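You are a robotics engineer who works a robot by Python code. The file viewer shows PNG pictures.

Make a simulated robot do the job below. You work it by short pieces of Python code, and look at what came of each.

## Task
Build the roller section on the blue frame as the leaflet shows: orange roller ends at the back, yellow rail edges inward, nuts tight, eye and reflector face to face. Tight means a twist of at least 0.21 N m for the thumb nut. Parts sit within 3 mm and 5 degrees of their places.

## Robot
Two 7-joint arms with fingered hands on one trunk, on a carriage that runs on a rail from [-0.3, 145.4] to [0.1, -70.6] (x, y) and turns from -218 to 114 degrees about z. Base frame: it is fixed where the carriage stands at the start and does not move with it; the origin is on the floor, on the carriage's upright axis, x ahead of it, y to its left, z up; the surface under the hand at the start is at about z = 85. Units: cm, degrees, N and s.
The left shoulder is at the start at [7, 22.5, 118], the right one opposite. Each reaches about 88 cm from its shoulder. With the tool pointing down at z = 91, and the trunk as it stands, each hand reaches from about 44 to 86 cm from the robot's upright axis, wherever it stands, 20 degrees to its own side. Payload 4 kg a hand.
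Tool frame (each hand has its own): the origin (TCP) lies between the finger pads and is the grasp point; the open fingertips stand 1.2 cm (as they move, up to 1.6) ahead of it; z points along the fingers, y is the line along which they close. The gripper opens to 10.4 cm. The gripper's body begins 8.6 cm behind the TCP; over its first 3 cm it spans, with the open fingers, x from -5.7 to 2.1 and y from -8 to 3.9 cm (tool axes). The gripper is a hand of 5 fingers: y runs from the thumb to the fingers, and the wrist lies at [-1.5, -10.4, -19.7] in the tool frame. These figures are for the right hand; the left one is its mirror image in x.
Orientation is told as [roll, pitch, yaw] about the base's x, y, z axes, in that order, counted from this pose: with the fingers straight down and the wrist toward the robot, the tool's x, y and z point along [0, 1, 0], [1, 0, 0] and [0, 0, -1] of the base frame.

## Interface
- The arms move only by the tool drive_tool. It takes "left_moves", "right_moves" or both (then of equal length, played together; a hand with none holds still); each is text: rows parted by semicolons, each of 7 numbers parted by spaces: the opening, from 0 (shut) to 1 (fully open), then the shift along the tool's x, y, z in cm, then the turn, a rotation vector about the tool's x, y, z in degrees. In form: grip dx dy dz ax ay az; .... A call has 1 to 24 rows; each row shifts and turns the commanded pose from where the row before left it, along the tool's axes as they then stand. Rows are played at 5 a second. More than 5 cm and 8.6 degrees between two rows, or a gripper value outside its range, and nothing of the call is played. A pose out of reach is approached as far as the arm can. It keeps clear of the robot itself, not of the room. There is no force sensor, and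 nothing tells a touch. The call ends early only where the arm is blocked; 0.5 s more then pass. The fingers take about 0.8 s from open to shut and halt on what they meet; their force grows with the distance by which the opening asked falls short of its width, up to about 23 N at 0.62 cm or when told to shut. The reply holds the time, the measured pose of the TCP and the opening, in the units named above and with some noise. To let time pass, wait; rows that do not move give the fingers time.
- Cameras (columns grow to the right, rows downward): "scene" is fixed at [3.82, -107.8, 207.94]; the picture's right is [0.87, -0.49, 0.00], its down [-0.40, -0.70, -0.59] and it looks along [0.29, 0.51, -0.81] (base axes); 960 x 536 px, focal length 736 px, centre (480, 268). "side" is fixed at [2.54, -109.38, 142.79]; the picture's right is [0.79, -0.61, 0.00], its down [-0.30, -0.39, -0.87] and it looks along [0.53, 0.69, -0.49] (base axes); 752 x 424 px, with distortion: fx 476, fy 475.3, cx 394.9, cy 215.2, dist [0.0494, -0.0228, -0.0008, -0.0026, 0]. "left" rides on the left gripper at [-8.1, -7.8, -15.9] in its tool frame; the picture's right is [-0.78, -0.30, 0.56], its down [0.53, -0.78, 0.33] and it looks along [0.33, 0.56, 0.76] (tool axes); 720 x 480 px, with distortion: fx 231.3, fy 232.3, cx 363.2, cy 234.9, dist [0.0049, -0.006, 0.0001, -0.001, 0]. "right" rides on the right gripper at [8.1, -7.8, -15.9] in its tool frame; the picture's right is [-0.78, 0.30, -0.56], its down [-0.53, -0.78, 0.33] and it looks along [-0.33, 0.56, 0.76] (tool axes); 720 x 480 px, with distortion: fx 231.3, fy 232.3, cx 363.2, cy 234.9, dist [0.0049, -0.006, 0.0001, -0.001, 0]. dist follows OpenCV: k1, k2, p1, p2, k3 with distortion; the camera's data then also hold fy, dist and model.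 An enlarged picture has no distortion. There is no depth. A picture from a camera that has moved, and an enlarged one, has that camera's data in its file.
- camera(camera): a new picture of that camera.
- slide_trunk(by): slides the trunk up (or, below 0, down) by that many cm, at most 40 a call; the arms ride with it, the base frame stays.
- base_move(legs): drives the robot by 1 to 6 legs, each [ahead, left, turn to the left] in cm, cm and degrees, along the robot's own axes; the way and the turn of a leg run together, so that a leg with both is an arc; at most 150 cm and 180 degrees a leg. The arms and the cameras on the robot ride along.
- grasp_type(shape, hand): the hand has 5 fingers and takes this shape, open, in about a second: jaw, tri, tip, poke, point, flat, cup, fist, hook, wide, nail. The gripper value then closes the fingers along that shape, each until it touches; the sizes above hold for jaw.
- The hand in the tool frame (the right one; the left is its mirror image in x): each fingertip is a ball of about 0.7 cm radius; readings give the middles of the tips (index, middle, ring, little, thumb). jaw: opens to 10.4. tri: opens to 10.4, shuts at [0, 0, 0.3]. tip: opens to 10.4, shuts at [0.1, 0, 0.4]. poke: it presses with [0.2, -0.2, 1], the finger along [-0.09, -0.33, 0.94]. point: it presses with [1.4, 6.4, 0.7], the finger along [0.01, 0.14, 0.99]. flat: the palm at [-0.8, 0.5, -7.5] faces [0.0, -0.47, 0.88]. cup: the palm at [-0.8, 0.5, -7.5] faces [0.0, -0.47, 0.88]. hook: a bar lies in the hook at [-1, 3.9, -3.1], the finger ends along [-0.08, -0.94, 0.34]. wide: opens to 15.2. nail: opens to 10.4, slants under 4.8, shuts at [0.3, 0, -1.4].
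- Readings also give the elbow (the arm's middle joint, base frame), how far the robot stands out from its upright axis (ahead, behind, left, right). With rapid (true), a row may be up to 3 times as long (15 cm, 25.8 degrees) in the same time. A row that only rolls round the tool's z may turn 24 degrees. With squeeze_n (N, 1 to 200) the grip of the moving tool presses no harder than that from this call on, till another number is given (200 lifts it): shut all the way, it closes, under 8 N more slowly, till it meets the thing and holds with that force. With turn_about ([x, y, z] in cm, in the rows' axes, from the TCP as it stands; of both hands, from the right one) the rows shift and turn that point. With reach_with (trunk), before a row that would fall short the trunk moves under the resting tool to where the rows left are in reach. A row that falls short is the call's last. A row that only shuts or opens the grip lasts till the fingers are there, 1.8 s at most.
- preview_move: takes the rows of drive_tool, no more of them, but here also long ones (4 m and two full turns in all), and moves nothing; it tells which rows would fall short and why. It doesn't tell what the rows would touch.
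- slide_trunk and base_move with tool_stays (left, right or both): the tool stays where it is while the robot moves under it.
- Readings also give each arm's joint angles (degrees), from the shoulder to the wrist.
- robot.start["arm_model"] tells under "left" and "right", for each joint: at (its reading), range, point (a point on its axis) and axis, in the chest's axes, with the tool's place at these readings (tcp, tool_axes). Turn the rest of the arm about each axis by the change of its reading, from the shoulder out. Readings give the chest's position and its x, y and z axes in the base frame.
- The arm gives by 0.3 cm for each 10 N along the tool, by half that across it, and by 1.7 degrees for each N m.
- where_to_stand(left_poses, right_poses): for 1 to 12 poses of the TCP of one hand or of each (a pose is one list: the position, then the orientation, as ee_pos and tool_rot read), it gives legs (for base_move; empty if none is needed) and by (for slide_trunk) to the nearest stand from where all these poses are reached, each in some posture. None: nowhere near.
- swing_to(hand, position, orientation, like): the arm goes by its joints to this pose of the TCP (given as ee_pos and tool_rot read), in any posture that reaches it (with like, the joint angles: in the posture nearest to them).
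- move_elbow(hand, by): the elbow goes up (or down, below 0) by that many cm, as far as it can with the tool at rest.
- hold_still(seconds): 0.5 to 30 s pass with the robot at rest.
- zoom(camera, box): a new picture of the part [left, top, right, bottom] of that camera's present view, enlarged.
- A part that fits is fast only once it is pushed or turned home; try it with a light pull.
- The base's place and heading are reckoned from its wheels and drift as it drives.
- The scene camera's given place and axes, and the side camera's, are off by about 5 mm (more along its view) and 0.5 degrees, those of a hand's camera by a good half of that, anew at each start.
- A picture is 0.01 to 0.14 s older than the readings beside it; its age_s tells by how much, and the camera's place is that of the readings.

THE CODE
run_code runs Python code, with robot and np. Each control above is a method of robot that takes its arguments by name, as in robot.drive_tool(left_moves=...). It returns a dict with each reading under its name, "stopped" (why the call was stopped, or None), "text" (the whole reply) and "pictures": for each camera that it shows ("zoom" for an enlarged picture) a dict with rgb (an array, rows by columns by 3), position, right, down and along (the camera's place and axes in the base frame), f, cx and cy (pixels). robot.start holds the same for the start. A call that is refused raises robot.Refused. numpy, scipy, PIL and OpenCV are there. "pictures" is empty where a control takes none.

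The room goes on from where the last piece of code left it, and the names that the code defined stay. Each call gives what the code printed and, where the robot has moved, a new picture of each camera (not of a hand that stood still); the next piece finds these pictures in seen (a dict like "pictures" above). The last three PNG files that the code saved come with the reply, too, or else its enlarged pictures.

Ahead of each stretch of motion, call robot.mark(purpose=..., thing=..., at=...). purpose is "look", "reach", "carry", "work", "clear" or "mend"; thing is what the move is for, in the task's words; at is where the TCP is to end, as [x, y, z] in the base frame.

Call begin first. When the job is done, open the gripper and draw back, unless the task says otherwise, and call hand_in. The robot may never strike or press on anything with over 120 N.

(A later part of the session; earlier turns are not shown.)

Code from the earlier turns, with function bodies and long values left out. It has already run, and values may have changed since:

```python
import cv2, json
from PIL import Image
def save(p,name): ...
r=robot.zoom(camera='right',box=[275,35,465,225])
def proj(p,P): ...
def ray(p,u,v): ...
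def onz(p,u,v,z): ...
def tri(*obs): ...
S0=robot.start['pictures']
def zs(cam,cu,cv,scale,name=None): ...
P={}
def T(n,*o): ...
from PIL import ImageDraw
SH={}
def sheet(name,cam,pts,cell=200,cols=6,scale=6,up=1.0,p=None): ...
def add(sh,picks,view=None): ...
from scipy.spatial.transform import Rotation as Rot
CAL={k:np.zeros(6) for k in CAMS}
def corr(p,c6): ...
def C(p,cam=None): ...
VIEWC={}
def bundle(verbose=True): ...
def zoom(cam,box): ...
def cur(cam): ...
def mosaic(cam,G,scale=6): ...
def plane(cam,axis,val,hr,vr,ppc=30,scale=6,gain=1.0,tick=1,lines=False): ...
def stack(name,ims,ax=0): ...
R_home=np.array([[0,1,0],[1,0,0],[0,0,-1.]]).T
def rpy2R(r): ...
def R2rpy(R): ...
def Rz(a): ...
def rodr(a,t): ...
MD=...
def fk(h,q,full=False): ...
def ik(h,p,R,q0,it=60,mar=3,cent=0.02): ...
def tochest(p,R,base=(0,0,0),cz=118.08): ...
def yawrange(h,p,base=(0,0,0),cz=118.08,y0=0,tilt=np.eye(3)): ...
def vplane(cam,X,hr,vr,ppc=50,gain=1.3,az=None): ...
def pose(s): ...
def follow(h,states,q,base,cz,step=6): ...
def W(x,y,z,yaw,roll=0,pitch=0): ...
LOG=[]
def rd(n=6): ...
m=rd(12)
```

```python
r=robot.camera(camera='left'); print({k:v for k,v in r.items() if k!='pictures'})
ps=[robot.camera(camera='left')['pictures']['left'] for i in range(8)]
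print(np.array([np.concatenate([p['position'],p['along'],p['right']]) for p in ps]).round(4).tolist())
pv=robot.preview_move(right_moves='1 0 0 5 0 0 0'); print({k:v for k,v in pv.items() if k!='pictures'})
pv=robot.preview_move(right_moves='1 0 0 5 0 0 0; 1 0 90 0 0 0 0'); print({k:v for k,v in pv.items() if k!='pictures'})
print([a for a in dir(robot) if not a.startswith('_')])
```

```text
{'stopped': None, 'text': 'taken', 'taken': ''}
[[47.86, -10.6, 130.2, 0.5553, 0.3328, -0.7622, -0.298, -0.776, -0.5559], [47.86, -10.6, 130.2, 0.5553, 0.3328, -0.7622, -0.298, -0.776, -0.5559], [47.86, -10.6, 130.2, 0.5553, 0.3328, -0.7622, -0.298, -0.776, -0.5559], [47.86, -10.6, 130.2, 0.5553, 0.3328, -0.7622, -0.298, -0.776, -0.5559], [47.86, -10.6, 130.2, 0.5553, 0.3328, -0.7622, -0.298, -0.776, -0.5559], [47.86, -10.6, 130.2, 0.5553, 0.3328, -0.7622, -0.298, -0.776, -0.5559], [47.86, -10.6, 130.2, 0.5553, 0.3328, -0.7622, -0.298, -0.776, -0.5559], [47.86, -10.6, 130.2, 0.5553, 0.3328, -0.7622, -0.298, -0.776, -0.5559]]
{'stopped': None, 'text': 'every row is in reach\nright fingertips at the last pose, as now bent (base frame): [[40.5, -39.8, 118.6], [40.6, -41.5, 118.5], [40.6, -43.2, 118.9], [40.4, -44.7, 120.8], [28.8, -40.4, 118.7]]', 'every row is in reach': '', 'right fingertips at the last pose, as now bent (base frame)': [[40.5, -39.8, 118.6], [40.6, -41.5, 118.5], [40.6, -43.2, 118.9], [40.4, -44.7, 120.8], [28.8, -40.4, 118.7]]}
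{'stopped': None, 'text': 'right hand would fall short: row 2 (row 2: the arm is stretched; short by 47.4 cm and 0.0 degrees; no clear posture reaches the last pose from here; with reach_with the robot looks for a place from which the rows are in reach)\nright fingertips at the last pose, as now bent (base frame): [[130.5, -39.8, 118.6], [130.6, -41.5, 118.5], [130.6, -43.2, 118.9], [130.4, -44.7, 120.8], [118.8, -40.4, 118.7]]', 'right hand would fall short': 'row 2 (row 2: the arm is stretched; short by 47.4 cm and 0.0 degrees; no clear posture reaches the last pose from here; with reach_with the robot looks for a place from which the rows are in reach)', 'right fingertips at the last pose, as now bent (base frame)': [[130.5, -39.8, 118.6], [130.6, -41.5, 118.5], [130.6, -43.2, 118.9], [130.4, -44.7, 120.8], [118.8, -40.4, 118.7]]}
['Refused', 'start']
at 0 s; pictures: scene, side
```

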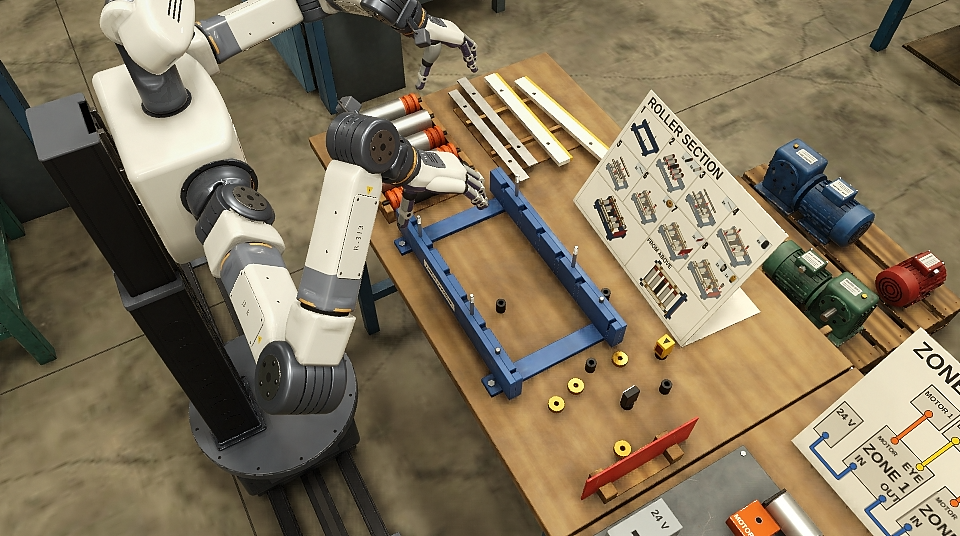

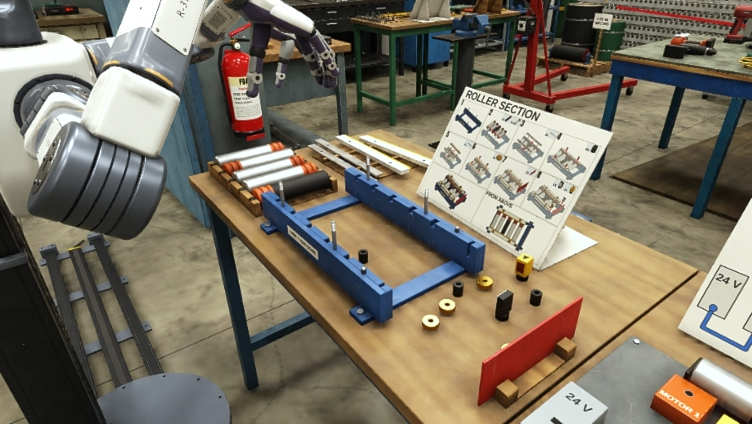

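```python
ST={'left':np.array([55.82,-2.48,114.27,0,0,0,1.]),'right':np.array([34.72,-40.42,123.87,0,0,0,1.])}
LAST=dict(robot.start)
def path(s0,wps,blend=1.6):
    ts=[0];ss=[np.array(s0,float)]
    for s,v,w in wps:
        s=np.array(s,float); d=s-ss[-1]
        ang=np.linalg.norm(d[3:6])
        ts.append(ts[-1]+max(np.linalg.norm(d[:3])/v,ang/w,abs(d[6])/.3,.3)); ss.append(s)
    ts=np.array(ts);ss=np.array(ss); n=int(np.ceil(ts[-1]+blend-1e-6)); ts=ts*(n-blend)/ts[-1]
    out=[]
    for k in range(1,n+1):
        tt=np.linspace(k-blend,k,21); out.append(np.array([np.interp(tt,ts,ss[:,j]).mean() for j in range(7)]))
    out[-1]=ss[-1]; return out
def torows(s0,states):
    rows=[];p,R=pose(s0)
    for s in states:
        p2,R2=pose(s); d=R.T@(p2-p); r=np.degrees(Rot.from_matrix(R.T@R2).as_rotvec())
        rows.append('%.4f %.4f %.4f %.4f %.4f %.4f %.4f'%(np.clip(s[6],0,1),*d,*r)); p,R=p2,R2
    return rows
def meas(h,r=None):
    r=r or LAST; return np.array(r[h+'_ee_pos']),rpy2R(r[h+'_tool_rot'])
def err(h,r=None):
    p,R=pose(ST[h]); pm,Rm=meas(h,r); return pm-p,np.degrees(Rot.from_matrix(Rm@R.T).as_rotvec())
def report(hs,tips=False):
    r=LAST
    for h in hs:
        e1,e2=err(h); print(h,r[h+'_ee_pos'],r[h+'_tool_rot'],'err',e1.round(2),e2.round(1),'gap',r[h+'_finger_gap'],'q',np.round(r[h+'_joint angles']).astype(int),'t',r['time'],'cz',r['chest position'][2])
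        if tips: print('   tips',r[h+'_fingertips'])
def keep(r):
    global LAST
    LAST={k:v for k,v in r.items() if k!='pictures'}; LOG.append((LAST,{h:s.copy() for h,s in ST.items()})); return r
def play(hand_states,check=True,rep=True,tips=False,**kw):
    n=max(len(v) for v in hand_states.values())
    hs={h:list(v)+[v[-1]]*(n-len(v)) for h,v in hand_states.items()}
    k=int(np.ceil(n/24)); cuts=[round(i*n/k) for i in range(k+1)]
    if check:
        st=int(np.ceil(n/23)); idx=sorted(set(list(range(st-1,n,st))+[n-1]))
        pv=robot.preview_move(**{h+'_moves':'; '.join(torows(ST[h],[v[i] for i in idx])) for h,v in hs.items()})['text']
        if not pv.startswith('every row is in reach'): print('PREVIEW:',pv[:700],'rows',len(idx)); raise RuntimeError('preview')
    for a_,b_ in zip(cuts[:-1],cuts[1:]):
        args={h+'_moves':'; '.join(torows(ST[h],v[a_:b_])) for h,v in hs.items()}
        r=robot.drive_tool(**args,**kw)
        for h,v in hs.items(): ST[h]=np.array(v[b_-1])
        keep(r)
        if r['stopped']: print('STOPPED',r['stopped'],r['text'][:400]); report(hs); raise RuntimeError('stopped')
    if rep: report(hs,tips)
    return r
def S(x,y,z,yaw,g,roll=0,pitch=0): return np.array([x,y,z,roll,pitch,yaw,g],float)
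V,WV=4.6,8.3
def wp(wps):
    wps=[w if isinstance(w,tuple) else (w,V,WV) for w in wps]; return [w if len(w)==3 else (w[0],w[1],WV) for w in wps]
def go(h,*wps,blend=1.6,**kw): return play({h:path(ST[h],wp(wps),blend)},**kw)
LOG=[]
robot.mark(purpose='reach',thing='spacer inside the frame',at=[47.64,-39.56,87.4])
r=keep(robot.grasp_type(shape='tri',hand='right')); report(['left','right'],True)
r=go('right',S(47.64,-39.56,102,80,.5),(S(47.64,-39.56,94,90,.4),3),tips=True); print(r['text'])
```

```text
left [55.88, -2.47, 114.26] [0.0, 0.1, -0.1] err [ 0.06  0.01 -0.01] [ 0.   0.1 -0.1] gap 10.36 q [  92   12  -65   94   56 -107   70] t 0.9 cz 118.08
   tips [[-0.58, 5.84, 0.31], [1.11, 5.94, 0.39], [2.83, 5.98, 0.01], [4.29, 5.67, -1.85], [-0.01, -5.92, 0.19]]
right [34.73, -40.47, 123.85] [0.1, 0.0, 0.0] err [ 0.01 -0.05 -0.02] [0.1 0.  0. ] gap 10.22 q [  48   95    4  120  102 -101   31] t 0.9 cz 118.08
   tips [[0.84, 5.77, 0.26], [-0.95, 5.88, 0.45], [-2.54, -0.87, -4.97], [-3.56, -1.0, -5.59], [0.05, -5.83, 0.29]]
right [47.64, -39.51, 94.2] [0.1, -0.2, 90.0] err [0.   0.05 0.2 ] [0.2 0.1 0. ] gap 4.01 q [ 50  71 -46  87 114 -88 -78] t 4.2 cz 117.87
   tips [[0.79, 2.85, 0.38], [-0.96, 2.81, 0.4], [-2.58, -0.78, -5.44], [-3.57, -0.73, -6.22], [0.07, -2.8, 0.28]]
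time: 4.2
left_ee_pos: [55.88, -2.47, 114.26]
left_tool_rot: [0.0, 0.1, -0.1]
left_finger_gap: 10.36
left_shape: jaw
left_fingertips: [[-0.58, 5.84, 0.31], [1.11, 5.94, 0.39], [2.83, 5.98, 0.01], [4.29, 5.67, -1.85], [-0.01, -5.92, 0.19]]
left_joint angles: [92.5, 11.6, -64.9, 94.4, 56.1, -106.8, 70.0]
left_elbow: [40.55, 27.58, 120.03]
right_ee_pos: [47.64, -39.51, 94.2]
right_tool_rot: [0.1, -0.2, 90.0]
right_finger_gap: 4.01
right_shape: tri
right_fingertips: [[0.79, 2.85, 0.38], [-0.96, 2.81, 0.4], [-2.58, -0.78, -5.44], [-3.57, -0.73, -6.22], [0.07, -2.8, 0.28]]
right_joint angles: [50.5, 70.9, -45.5, 87.3, 114.0, -88.2, -77.7]
right_elbow: [17.93, -54.06, 110.94]
right joints allow a turn about the tool's z of: [220.0, -110.0]
trunk travel left (down, up): [-67.5, 26.5]
robot x, y, heading: [-0.11, -0.07, -0.1]
stands out: [63.4, 22.8, 167.4, 92.7]
chest position: [0.05, 0.11, 117.87]
chest axes: [[1.0, 0.0, 0.0001], [0.0, 1.0, 0.0], [-0.0001, 0.0, 1.0]]
at 4 s; pictures: scene, right, side
```

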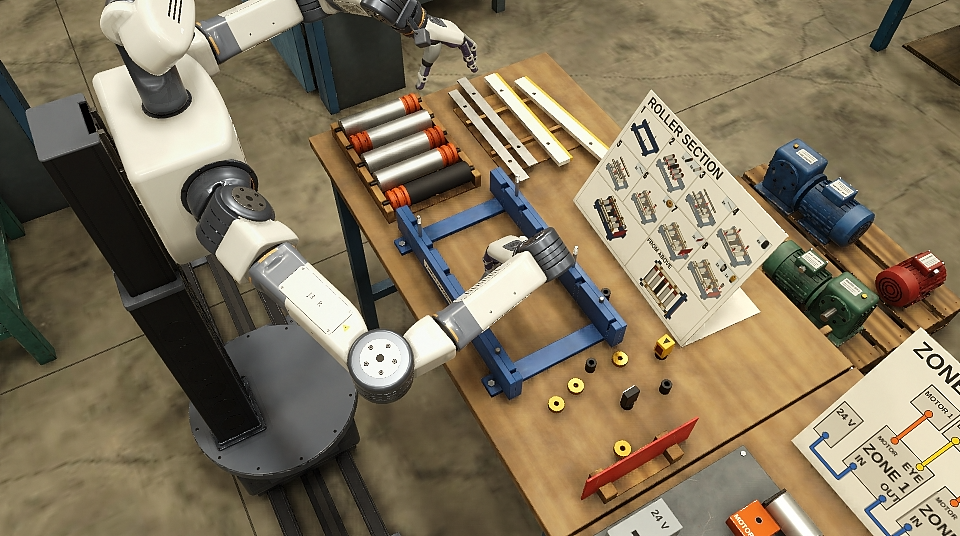

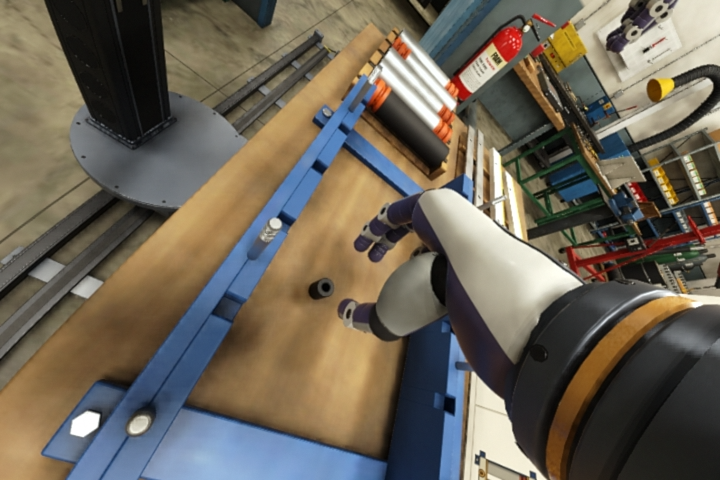

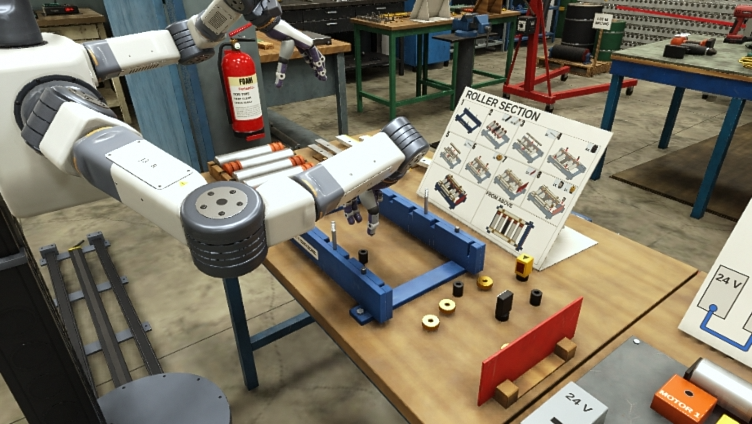

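```python
def sheet(name,cam,pts,cell=200,cols=6,scale=6,up=1.0,cross=True,gain=1.0,ret=False):
    p=cur(cam); pc=C(p); cells=[]; H,W_=p['rgb'].shape[:2]
    if not isinstance(pts,dict): pts={k:P[k] for k in pts}
    pts={k:X for k,X in pts.items() if (np.asarray(X)-pc['position'])@pc['along']>2 and 3<proj(pc,X)[0]<W_-3 and 3<proj(pc,X)[1]<H-3}
    n=len(pts); rows=(n+cols-1)//cols
    img=np.zeros((rows*cell,min(n,cols)*cell,3),np.uint8)
    for i,(k,X) in enumerate(pts.items()):
        uv=proj(pc,X); z=zs(cam,uv[0],uv[1],scale); q=proj(C(z),X)
        x0,y0=q[0]-cell/2/up,q[1]-cell/2/up
        M=np.array([[1/up,0,x0+.5/up-.5],[0,1/up,y0+.5/up-.5]])
        cr=cv2.warpAffine(z['rgb'],M,(cell,cell),flags=cv2.INTER_CUBIC|cv2.WARP_INVERSE_MAP)
        r,c_=divmod(i,cols); img[r*cell:(r+1)*cell,c_*cell:(c_+1)*cell]=cr
        zz={a:b for a,b in z.items() if a!='rgb'}
        zz.update(f=z['f']*up,cx=(z['cx']-x0)*up+c_*cell,cy=(z['cy']-y0)*up+r*cell,cam=cam)
        cells.append((k,zz,r,c_))
    im=Image.fromarray((255*(img/255.)**(1/gain)).astype(np.uint8)); dr=ImageDraw.Draw(im)
    for k,zz,r,c_ in cells:
        dr.rectangle([c_*cell,r*cell,(c_+1)*cell,(r+1)*cell],outline=(255,255,255)); dr.text((c_*cell+3,r*cell+2),k,fill=(0,255,0))
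        if cross:
            u,v=(c_+.5)*cell,(r+.5)*cell; dr.ellipse([u-1.5,v-1.5,u+1.5,v+1.5],fill=(255,0,0))
    SH[name]=dict(cells={k:zz for k,zz,r,c_ in cells},img=img)
    if ret: return np.array(im)
    im.save(name+'.png')
sheet('v1','right',['sFL','sFR','sBL','sBR','pF','boltFL','boltFR','sp1','b1a','r1a','r2a'])
def tipsW(h):
    p,R=meas(h); return np.array(LAST[h+'_fingertips'])@R.T+p
tw=tipsW('right'); sheet('v1t','right',{'idx':tw[0],'mid':tw[1],'th':tw[4]},cell=360,up=1)
sheet('v1s','side',{'idx':tw[0],'mid':tw[1],'th':tw[4]},cell=300,up=1.5)
```

```text
at 4 s; pictures: v1.png, v1t.png, v1s.png
```

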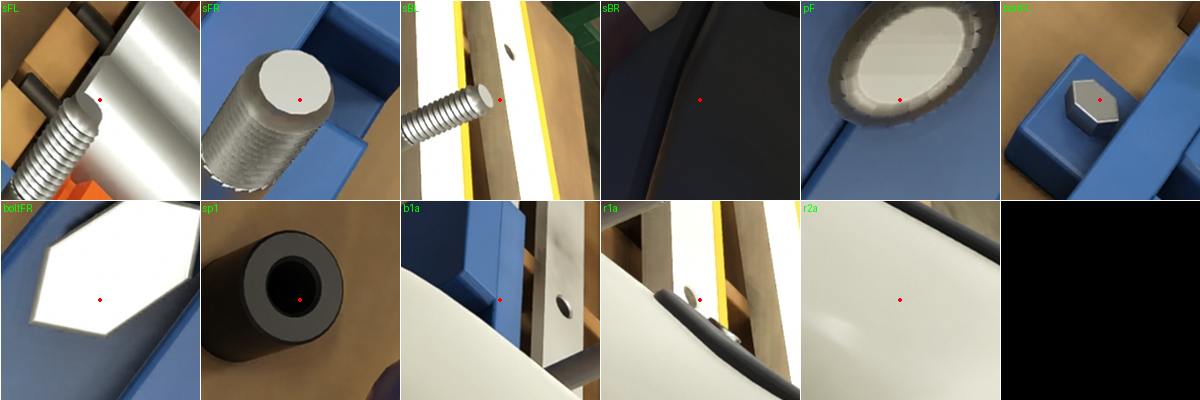

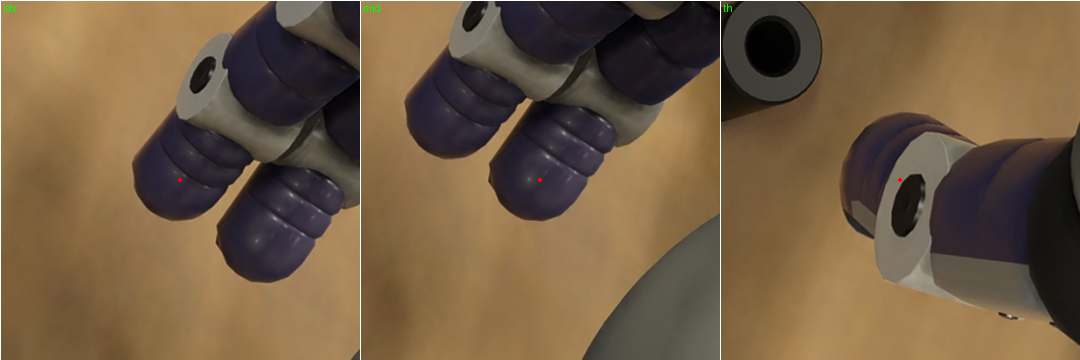

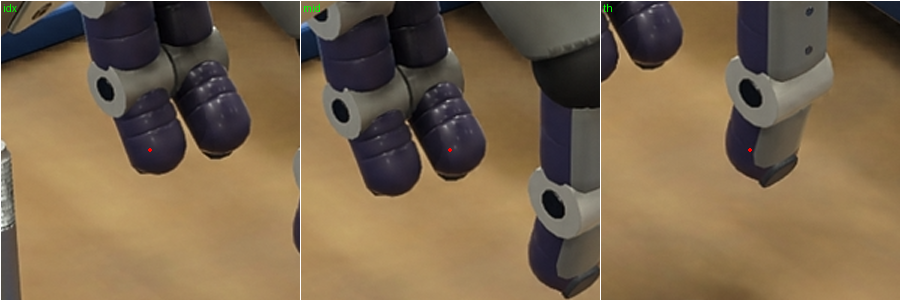

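```python
add('v1',dict(sFL=(88,108),sFR=(295,81),sBL=(486,98),pF=(911,59),boltFL=(1093,101),sp1=(293,287),r1a=(690,296)))
Pold={k:v.copy() for k,v in P.items()}
bundle(False)
for k in ['sFL','sFR','sBL','sBR','sp1','r1a','n4']: print(k,P[k],P[k]-Pold[k])
print(VIEWC)
for k,(u,v) in dict(idx=(156,147),mid=(457,150),th=(756,150)).items():
    c_=C(SH['v1s']['cells'][k]); X=tw[{'idx':0,'mid':1,'th':4}[k]]; print(k,proj(c_,X),(u,v),'px/cm',c_['f']/np.linalg.norm(X-c_['position']))
```

```text
rms px 0.5213446919472566 worst [('v1', 'sBL', array([-1.4, -1.3])), ('v1', 'sFL', array([ 0.4, -1.6])), ('s2', 'boltFR', array([-0.3,  1.5])), ('s3', 'sFR', array([-1.4,  0.4]))]
scene [ 0.168  0.183 -1.606  0.732  0.068 -0.184]
side [-0.439 -0.02   0.107  0.105  0.218  0.089]
left [-0.102  0.157  0.209 -0.114 -0.2    0.035]
right [-0.035  0.178 -0.275 -0.044  0.103 -0.107]
sFL [ 39.641 -20.207  98.658] [-0.155  0.157 -0.195]
sFR [ 39.665 -41.85   98.676] [-0.169  0.024 -0.171]
sBL [ 62.485 -20.188  98.675] [-0.001  0.149 -0.172]
sBR [ 62.528 -41.836  98.673] [-0.011  0.016 -0.176]
sp1 [ 47.515 -39.521  87.621] [-0.124  0.036 -0.237]
r1a [79.693 -6.332 88.117] [ 0.075  0.252 -0.226]
n4 [ 51.003 -76.003  86.612] [-0.083 -0.21  -0.242]
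{'s3': array([-0.007, -0.006,  0.014, -0.033, -0.018, -0.02 ]), 's4': array([-0.003,  0.004,  0.002, -0.008, -0.014,  0.002]), 's5': array([-0.004,  0.009, -0.002, -0.022, -0.014, -0.015]), 'v1': array([ 0.01 ,  0.001, -0.015,  0.054,  0.04 ,  0.028])}
idx [154.983 141.646] (156, 147) px/cm 43.241828649430204
mid [454.587 141.851] (457, 150) px/cm 42.94629308152718
th [754.125 140.8  ] (756, 150) px/cm 45.082826369725474
at 4 s; pictures: none, as the robot has not moved
```

```python
cp=cur('right'); pm,Rm=meas('right'); print('cam in tool (reading)',Rm.T@(cp['position']-pm),' (cmd)',pose(ST['right'])[1].T@(cp['position']-ST['right'][:3]))
print('start', rpy2R(robot.start['right_tool_rot']).T@(S0['right']['position']-np.array(robot.start['right_ee_pos'])), rpy2R(robot.start['left_tool_rot']).T@(S0['left']['position']-np.array(robot.start['left_ee_pos'])))
x,y=47.48,-39.58
go('right',(S(x,y,87.05,90,.33),2.5),tips=True)
def grip(h,g,rows=1,**kw):
    s=ST[h].copy(); s[6]=g; return play({h:[s]*rows},check=False,**kw)
tw=tipsW('right'); sheet('w1','right',{'sp1':P['sp1']},cell=480,up=.8)
```

```text
cam in tool (reading) [  8.148  -7.785 -15.753]  (cmd) [  8.12  -7.79 -15.94]
start [  8.148  -7.79  -15.956] [ -8.144  -8.044 -15.936]
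right [47.51, -39.59, 87.05] [0.1, -0.1, 89.9] err [ 0.03 -0.01  0.  ] [ 0.1  0.1 -0.1] gap 3.5 q [ 44  69 -47  84 112 -82 -84] t 5.7 cz 117.87
   tips [[0.85, 2.4, 0.36], [-0.85, 2.44, 0.35], [-2.58, -0.78, -5.44], [-3.57, -0.73, -6.22], [0.01, -2.51, 0.34]]
at 6 s; pictures: scene, right, side, w1.png
```

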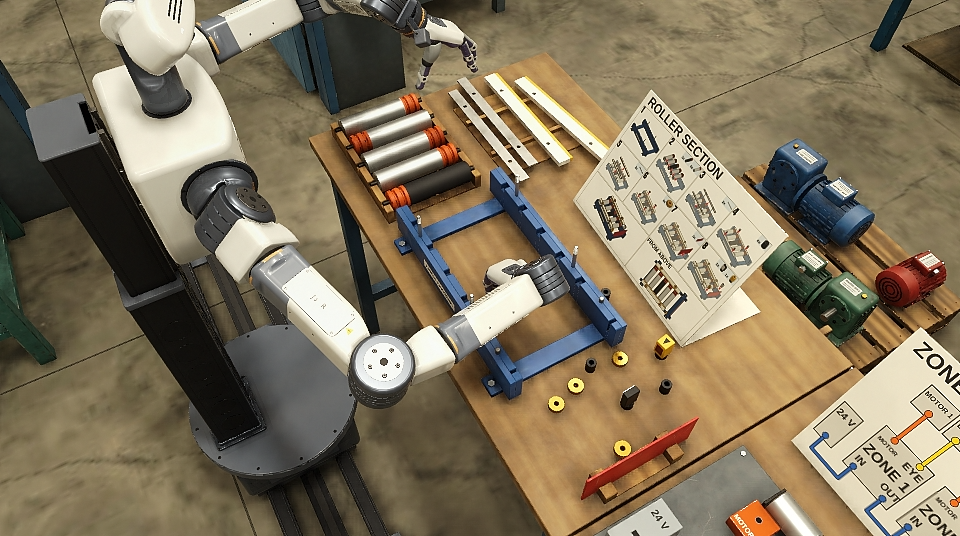

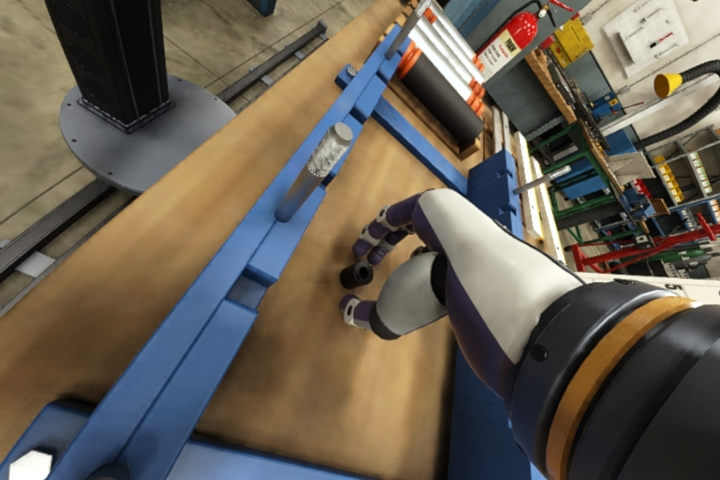

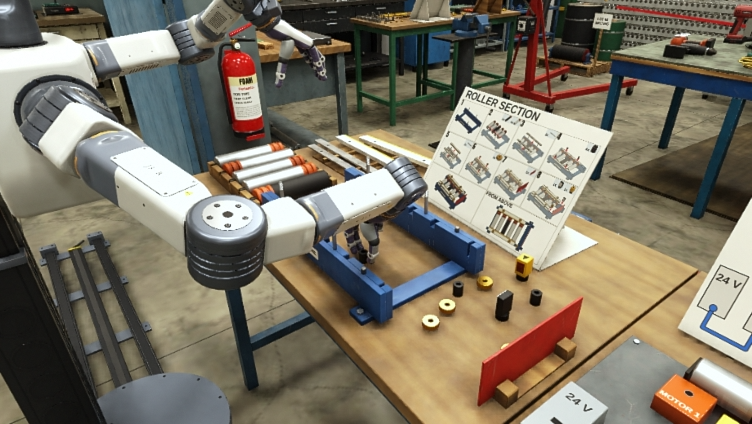

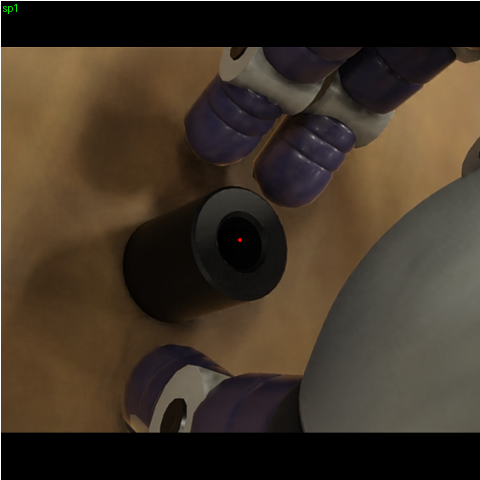

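```python
add('w1',dict(sp1=(240,243)),view='v2')
sheet('v2','right',['sFL','sFR','sBL','boltFL','pF'],up=.6)
grip('right',0,squeeze_n=12,tips=True)
sheet('w2','right',{'sp1':P['sp1']},cell=400,up=.8)
```

```text
right [47.52, -39.58, 87.09] [0.1, -0.1, 89.9] err [0.04 0.   0.04] [ 0.1  0.1 -0.1] gap 1.3 q [ 44  69 -47  85 112 -82 -84] t 7.3 cz 117.87
   tips [[0.84, 1.13, 0.33], [-0.8, 1.25, 0.38], [-2.54, -0.75, -5.82], [-3.59, -0.83, -6.42], [0.03, -1.58, 0.28]]
at 7 s; pictures: scene, right, side, v2.png, w2.png
```

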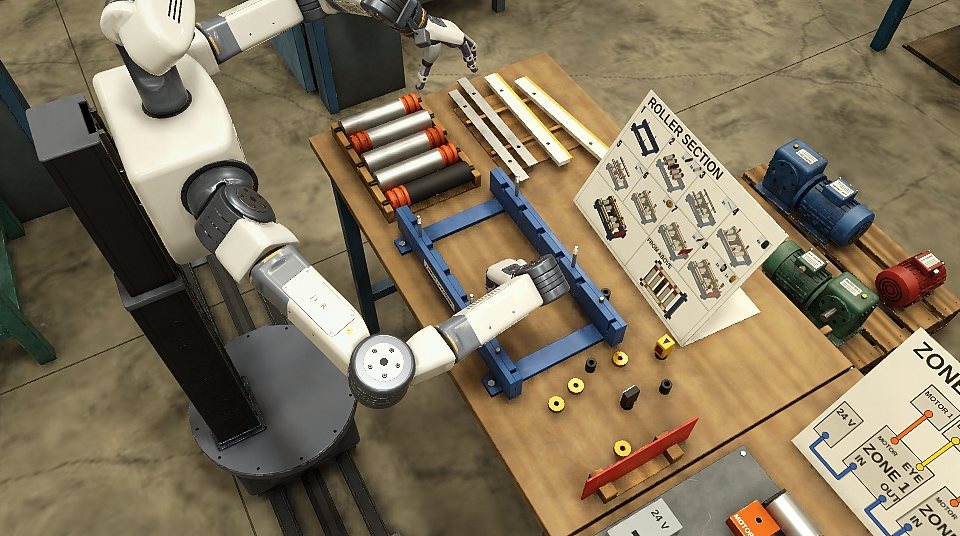

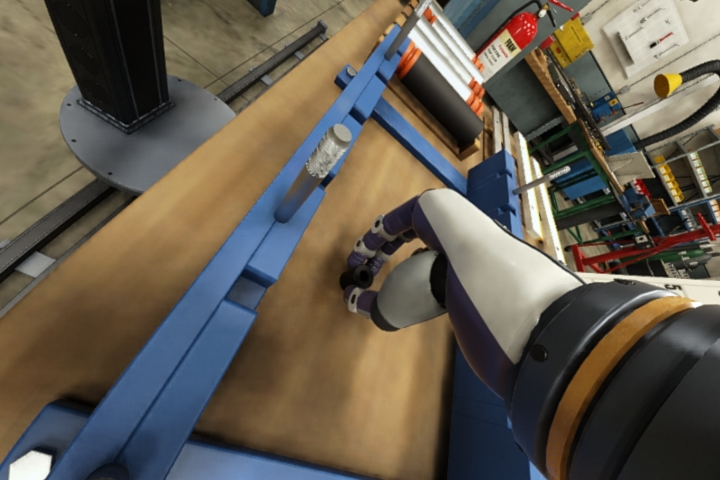

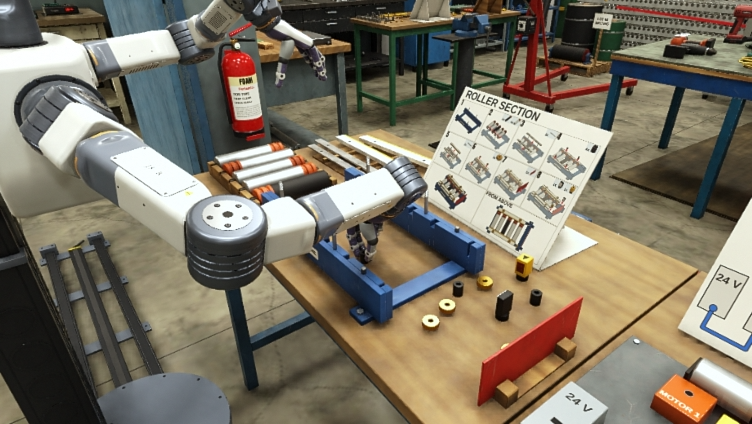

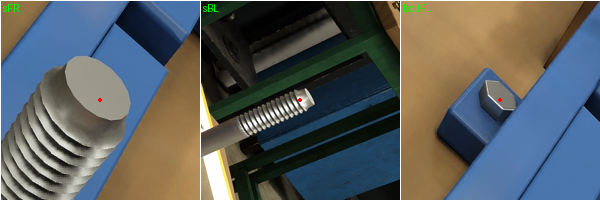

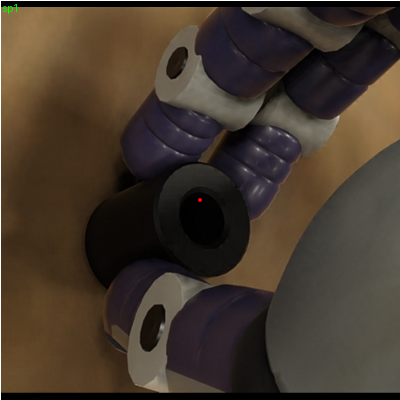

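```python
add('v2',dict(sFR=(98,88),sBL=(309,97),boltFL=(499,95)))
robot.mark(purpose='carry',thing='spacer inside the frame',at=[46,-42,108])
go('right',(S(47.48,-39.58,92,90,0),2.5),S(47.3,-40,102,80,0),S(46,-42,108,55,0),tips=True)
sheet('v3','right',['sFL','sFR','sBL','sBR','pF','pB','boltFL','boltFR','b1a','b1b','b2a','b2b','r1a','r1b','r2a','r2b','n1','n2'])
```

```text
right [46.04, -41.94, 108.16] [-0.1, -0.2, 54.8] err [0.04 0.06 0.16] [ 0.1 -0.2 -0.2] gap 1.11 q [ 56  85 -37  99 114 -81 -40] t 9.6 cz 118.0
   tips [[0.92, 0.95, 0.37], [-0.84, 1.15, 0.41], [-2.44, -0.45, -6.59], [-3.75, -0.64, -7.02], [0.03, -1.58, 0.28]]
at 10 s; pictures: scene, right, side, v3.png
```

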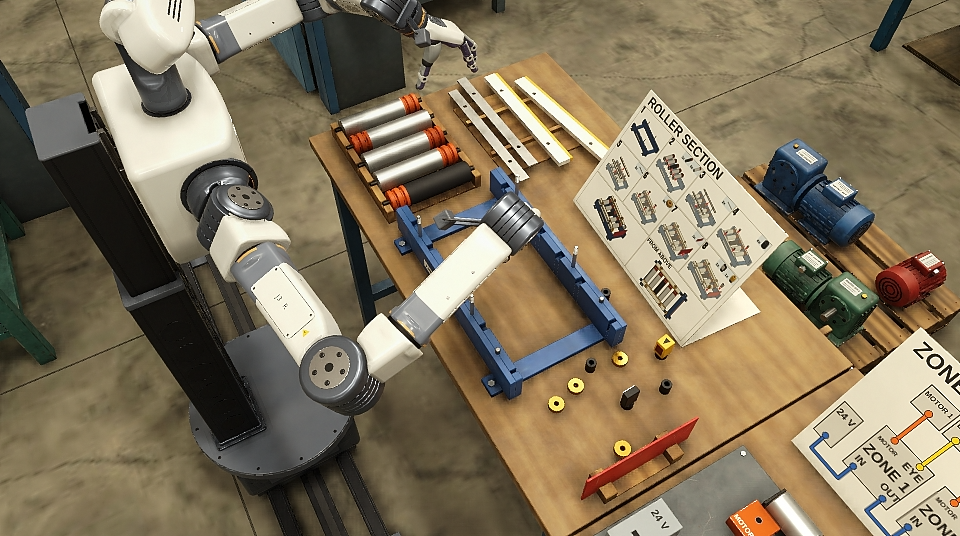

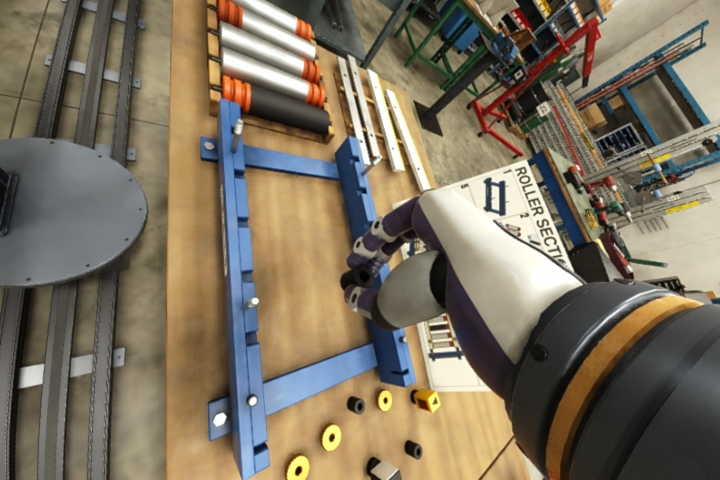

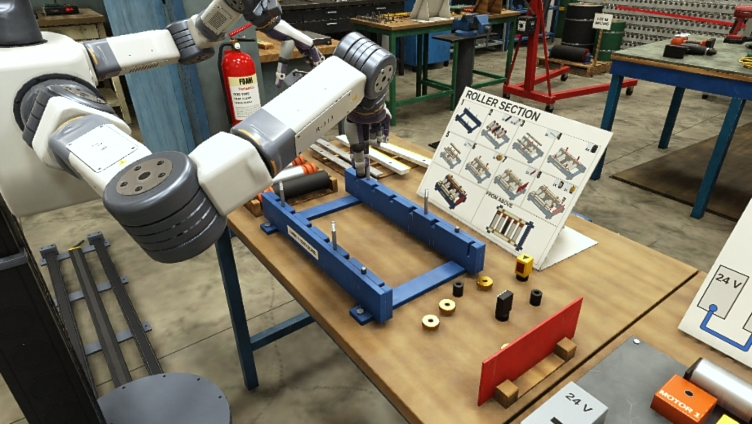

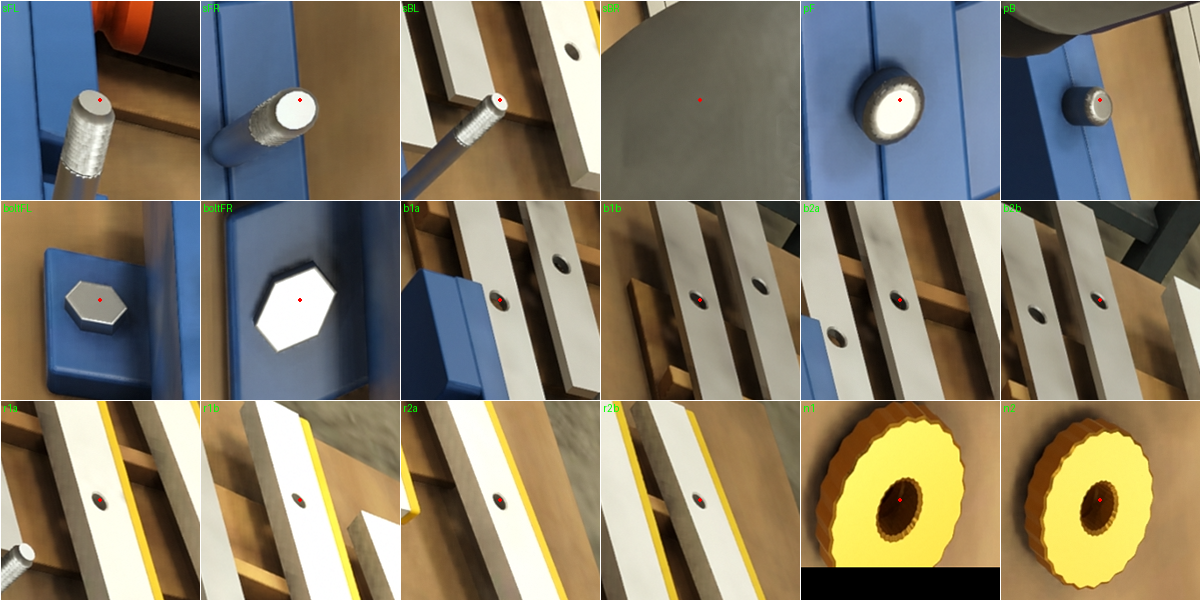

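```python
add('v3',dict(sFL=(94,103),sFR=(296,110),sBL=(500,101),pF=(894,111),pB=(1102,107),boltFL=(96,304),boltFR=(295,307),b1a=(499,300),b1b=(698,299),b2a=(899,300),b2b=(1098,299),r1a=(99,501),r1b=(299,500),r2a=(499,501),r2b=(699,500),n1=(899,509),n2=(1099,508)))
bundle(True); print({k:v.round(2) for k,v in VIEWC.items()})
for a_,b_ in [('sFL','sFR'),('sBL','sBR'),('sFL','sBL'),('sFR','sBR'),('r1a','r1b'),('r2a','r2b'),('b1a','b1b'),('b2a','b2b'),('plF','plB')]:
    v=P[b_]-P[a_]; print(a_,b_,np.linalg.norm(v).round(2),np.degrees(np.arctan2(v[1],v[0])).round(2))
stack('t1',[plane('scene','z',88.75,(28,-10),(63,36),ppc=20,gain=1.3),plane('left','z',88.75,(28,-10),(63,36),ppc=20,gain=1.3)],1)
sheet('w2','right',{'sp1':np.array([46,-42,108.55])},cell=400,up=.8)
```

```text
rms px 0.5609086784536348 worst [('v1', 'sFL', array([ 0.4, -2.1])), ('s2', 'boltFR', array([-0.7,  1.7])), ('v1', 'sBL', array([-0.6, -1.6])), ('s1', 'boltFR', array([-0.3, -1.6]))]
scene [ 0.206  0.119 -1.161  0.719  0.06  -0.152]
side [-0.481 -0.115  0.386  0.094  0.233  0.114]
left [ 0.034  0.062  0.166 -0.135 -0.181  0.064]
right [ 0.023  0.136 -0.16  -0.088  0.081 -0.071]
b1a [69.192 -6.531 87.553] [0.12 0.12 0.26]
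b1b [69.171 15.032 87.552] [0.16 0.16 0.26]
b2a [73.377 -3.439 87.558] [0.13 0.13 0.26]
b2b [73.341 18.136 87.556] [0.18 0.17 0.26]
boltFL [ 37.15  -15.767  86.942] [0.08 0.08 0.25]
boltFR [ 37.192 -53.672  86.948] [0.08 0.07 0.25]
eye [ 68.301 -63.734  90.235] [0.13 0.12 0.26]
n1 [ 45.503 -62.982  86.758] [0.1  0.09 0.25]
n2 [ 50.676 -61.648  86.761] [0.1  0.09 0.25]
n3 [ 61.173 -60.982  86.759] [0.11 0.1  0.25]
n4 [ 50.951 -75.895  86.759] [0.13 0.11 0.25]
pB [ 62.449 -51.457  93.818] [0.09 0.09 0.25]
pF [ 39.695 -51.472  93.806] [0.07 0.07 0.25]
plB [ 62.37  -79.651  94.322] [0.15 0.13 0.25]
plF [ 39.854 -79.6    94.321] [0.13 0.11 0.25]
r1a [79.548 -6.527 88.253] [0.14 0.14 0.26]
r1b [79.53  14.998 88.256] [0.18 0.17 0.26]
r2a [ 88.258 -11.348  88.252] [0.15 0.15 0.26]
r2b [86.025 10.093 88.252] [0.18 0.18 0.26]
sBL [ 62.408 -20.323  98.791] [0.08 0.09 0.25]
sBR [ 62.437 -41.88   98.785] [0.08 0.08 0.25]
sFL [ 39.658 -20.33   98.768] [0.06 0.06 0.25]
sFR [ 39.675 -41.887  98.797] [0.06 0.06 0.24]
sp1 [ 47.489 -39.564  87.767] [0.06 0.06 0.25]
sp2 [ 55.511 -59.43   87.767] [0.1  0.09 0.25]
sp3 [ 65.047 -69.944  87.761] [0.13 0.12 0.25]
sp4 [ 67.154 -47.56   87.767] [0.1  0.1  0.25]
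{'s3': array([-0.01,  0.02,  0.02, -0.03, -0.02, -0.04]), 's4': array([ 0.  ,  0.  ,  0.  , -0.01, -0.01,  0.  ]), 's5': array([-0.  ,  0.01, -0.01, -0.03, -0.01, -0.04]), 'v1': array([-0.01,  0.02, -0.17,  0.07,  0.06,  0.02]), 'v2': array([ 0.  , -0.  ,  0.06, -0.02, -0.02,  0.01]), 'v3': array([ 0.02, -0.05,  0.02,  0.  , -0.  ,  0.04])}
sFL sFR 21.56 -89.96
sBL sBR 21.56 -89.92
sFL sBL 22.75 0.02
sFR sBR 22.76 0.02
r1a r1b 21.52 90.05
r2a r2b 21.56 95.95
b1a b1b 21.56 90.05
b2a b2b 21.57 90.09
plF plB 22.52 -0.13
at 10 s; pictures: t1.png, w2.png
```

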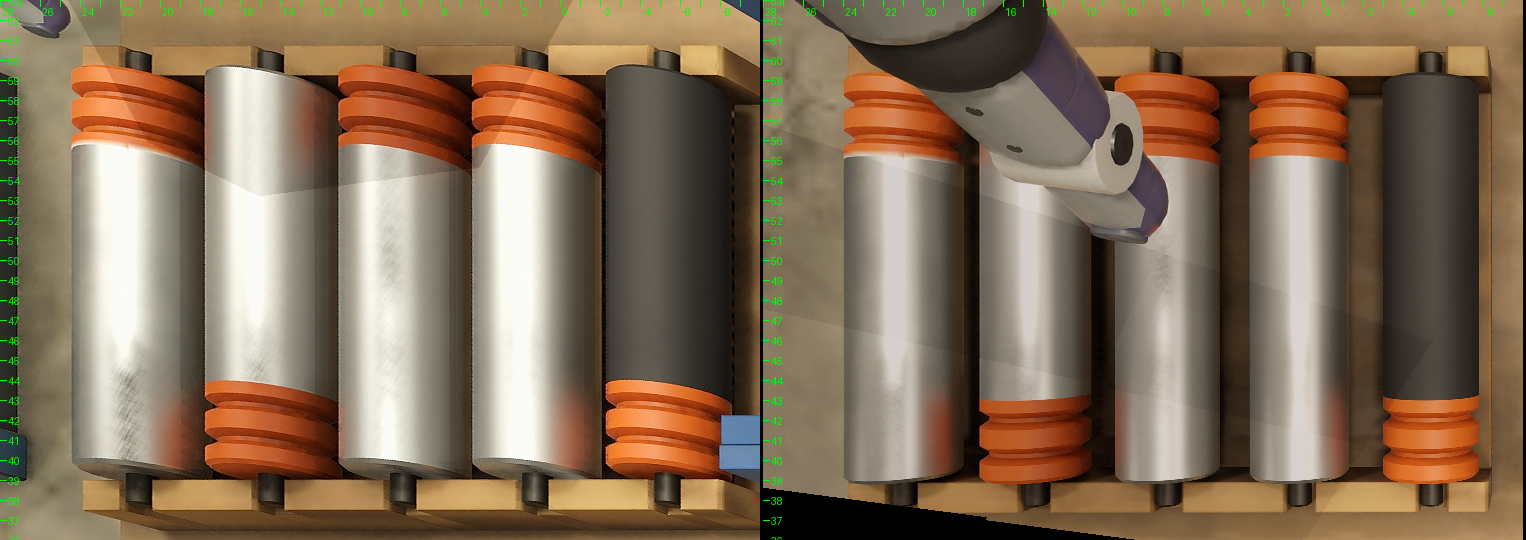

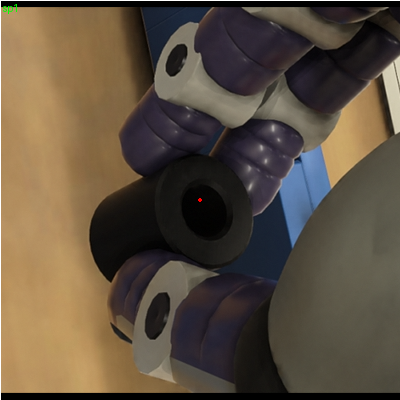

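```python
D=np.zeros(3)  # true = Rz(D[2]) * reported + D[:2]
def applyD(q,d):
    R=Rz(d[2]); q=dict(q); q['position']=R@q['position']+[d[0],d[1],0]
    for k in('right','down','along'): q[k]=R@q[k]
    return q
def C(p,cam=None):
    cam=cam or p['cam']; q=corr(p,CAL[cam])
    return applyD(q,p.get('D',D)) if cam in('left','right') else q
def meas(h,r=None):
    r=r or LAST; R=Rz(D[2]); return R@np.array(r[h+'_ee_pos'])+[D[0],D[1],0],R@rpy2R(r[h+'_tool_rot'])
def camR(p): return np.stack([p['right'],p['down'],p['along']],1)
# nominal mounts in the tool frame
MOUNT={}
for h in('left','right'):
    p=cur(h); pp,R=pose(ST[h]); MOUNT[h]=(R.T@(p['position']-pp),R.T@camR(p)); print(h,MOUNT[h][0],'\n',MOUNT[h][1].T)
print(R_home.T@camR(S0['right']))
robot.mark(purpose='reach',thing='black roller',at=[49.1,-5.4,89])
r=keep(robot.base_move(legs=[[0,-22,0]])); print(r['text'])
sheet('v4','right',['sFL','sFR','sBL','sBR','pF','pB','boltFL','boltFR','n1','n2','b1a','r1b'])
sheet('v5','left',['sFL','sFR','sBL','sBR','pF','pB','boltFL','boltFR','b1a','b2a','r1a','r2a','n3','sp4'])
```

```text
left [ -8.12  -7.93 -15.92] 
 [[-0.776 -0.298  0.556]
 [ 0.536 -0.777  0.332]
 [ 0.333  0.555  0.762]]
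right [  8.199  -7.939 -16.01 ] 
 [[-0.776  0.292 -0.559]
 [-0.533 -0.777  0.334]
 [-0.337  0.557  0.759]]
[[-0.777 -0.534 -0.334]
 [ 0.295 -0.777  0.556]
 [-0.556  0.334  0.761]]
time: 11.9
left_ee_pos: [55.88, -23.9, 114.24]
left_tool_rot: [-0.1, 0.1, -0.1]
left_finger_gap: 10.36
left_shape: jaw
left_fingertips: [[-0.58, 5.84, 0.31], [1.11, 5.94, 0.39], [2.83, 5.98, 0.01], [4.29, 5.67, -1.85], [-0.01, -5.92, 0.19]]
left_joint angles: [92.3, 11.6, -65.0, 94.6, 56.0, -106.7, 70.2]
left_elbow: [40.85, 5.87, 120.6]
right_ee_pos: [46.01, -63.32, 108.17]
right_tool_rot: [0.0, 0.1, 54.9]
right_finger_gap: 1.11
right_shape: tri
right_fingertips: [[0.92, 0.95, 0.37], [-0.84, 1.15, 0.41], [-2.44, -0.45, -6.59], [-3.75, -0.64, -7.02], [0.03, -1.58, 0.28]]
right_joint angles: [56.4, 85.0, -37.1, 99.4, 114.3, -81.1, -39.3]
right_elbow: [11.61, -77.7, 117.1]
trunk travel left (down, up): [-67.6, 26.4]
robot x, y, heading: [-0.06, -21.67, 0.0]
stands out: [63.4, 22.8, 188.8, 71.2]
chest position: [0.04, -21.24, 118.13]
chest axes: [[1.0, 0.0, 0.0002], [0.0, 1.0, -0.0008], [-0.0002, 0.0008, 1.0]]
at 12 s; pictures: scene, right, left, side, v4.png, v5.png
```

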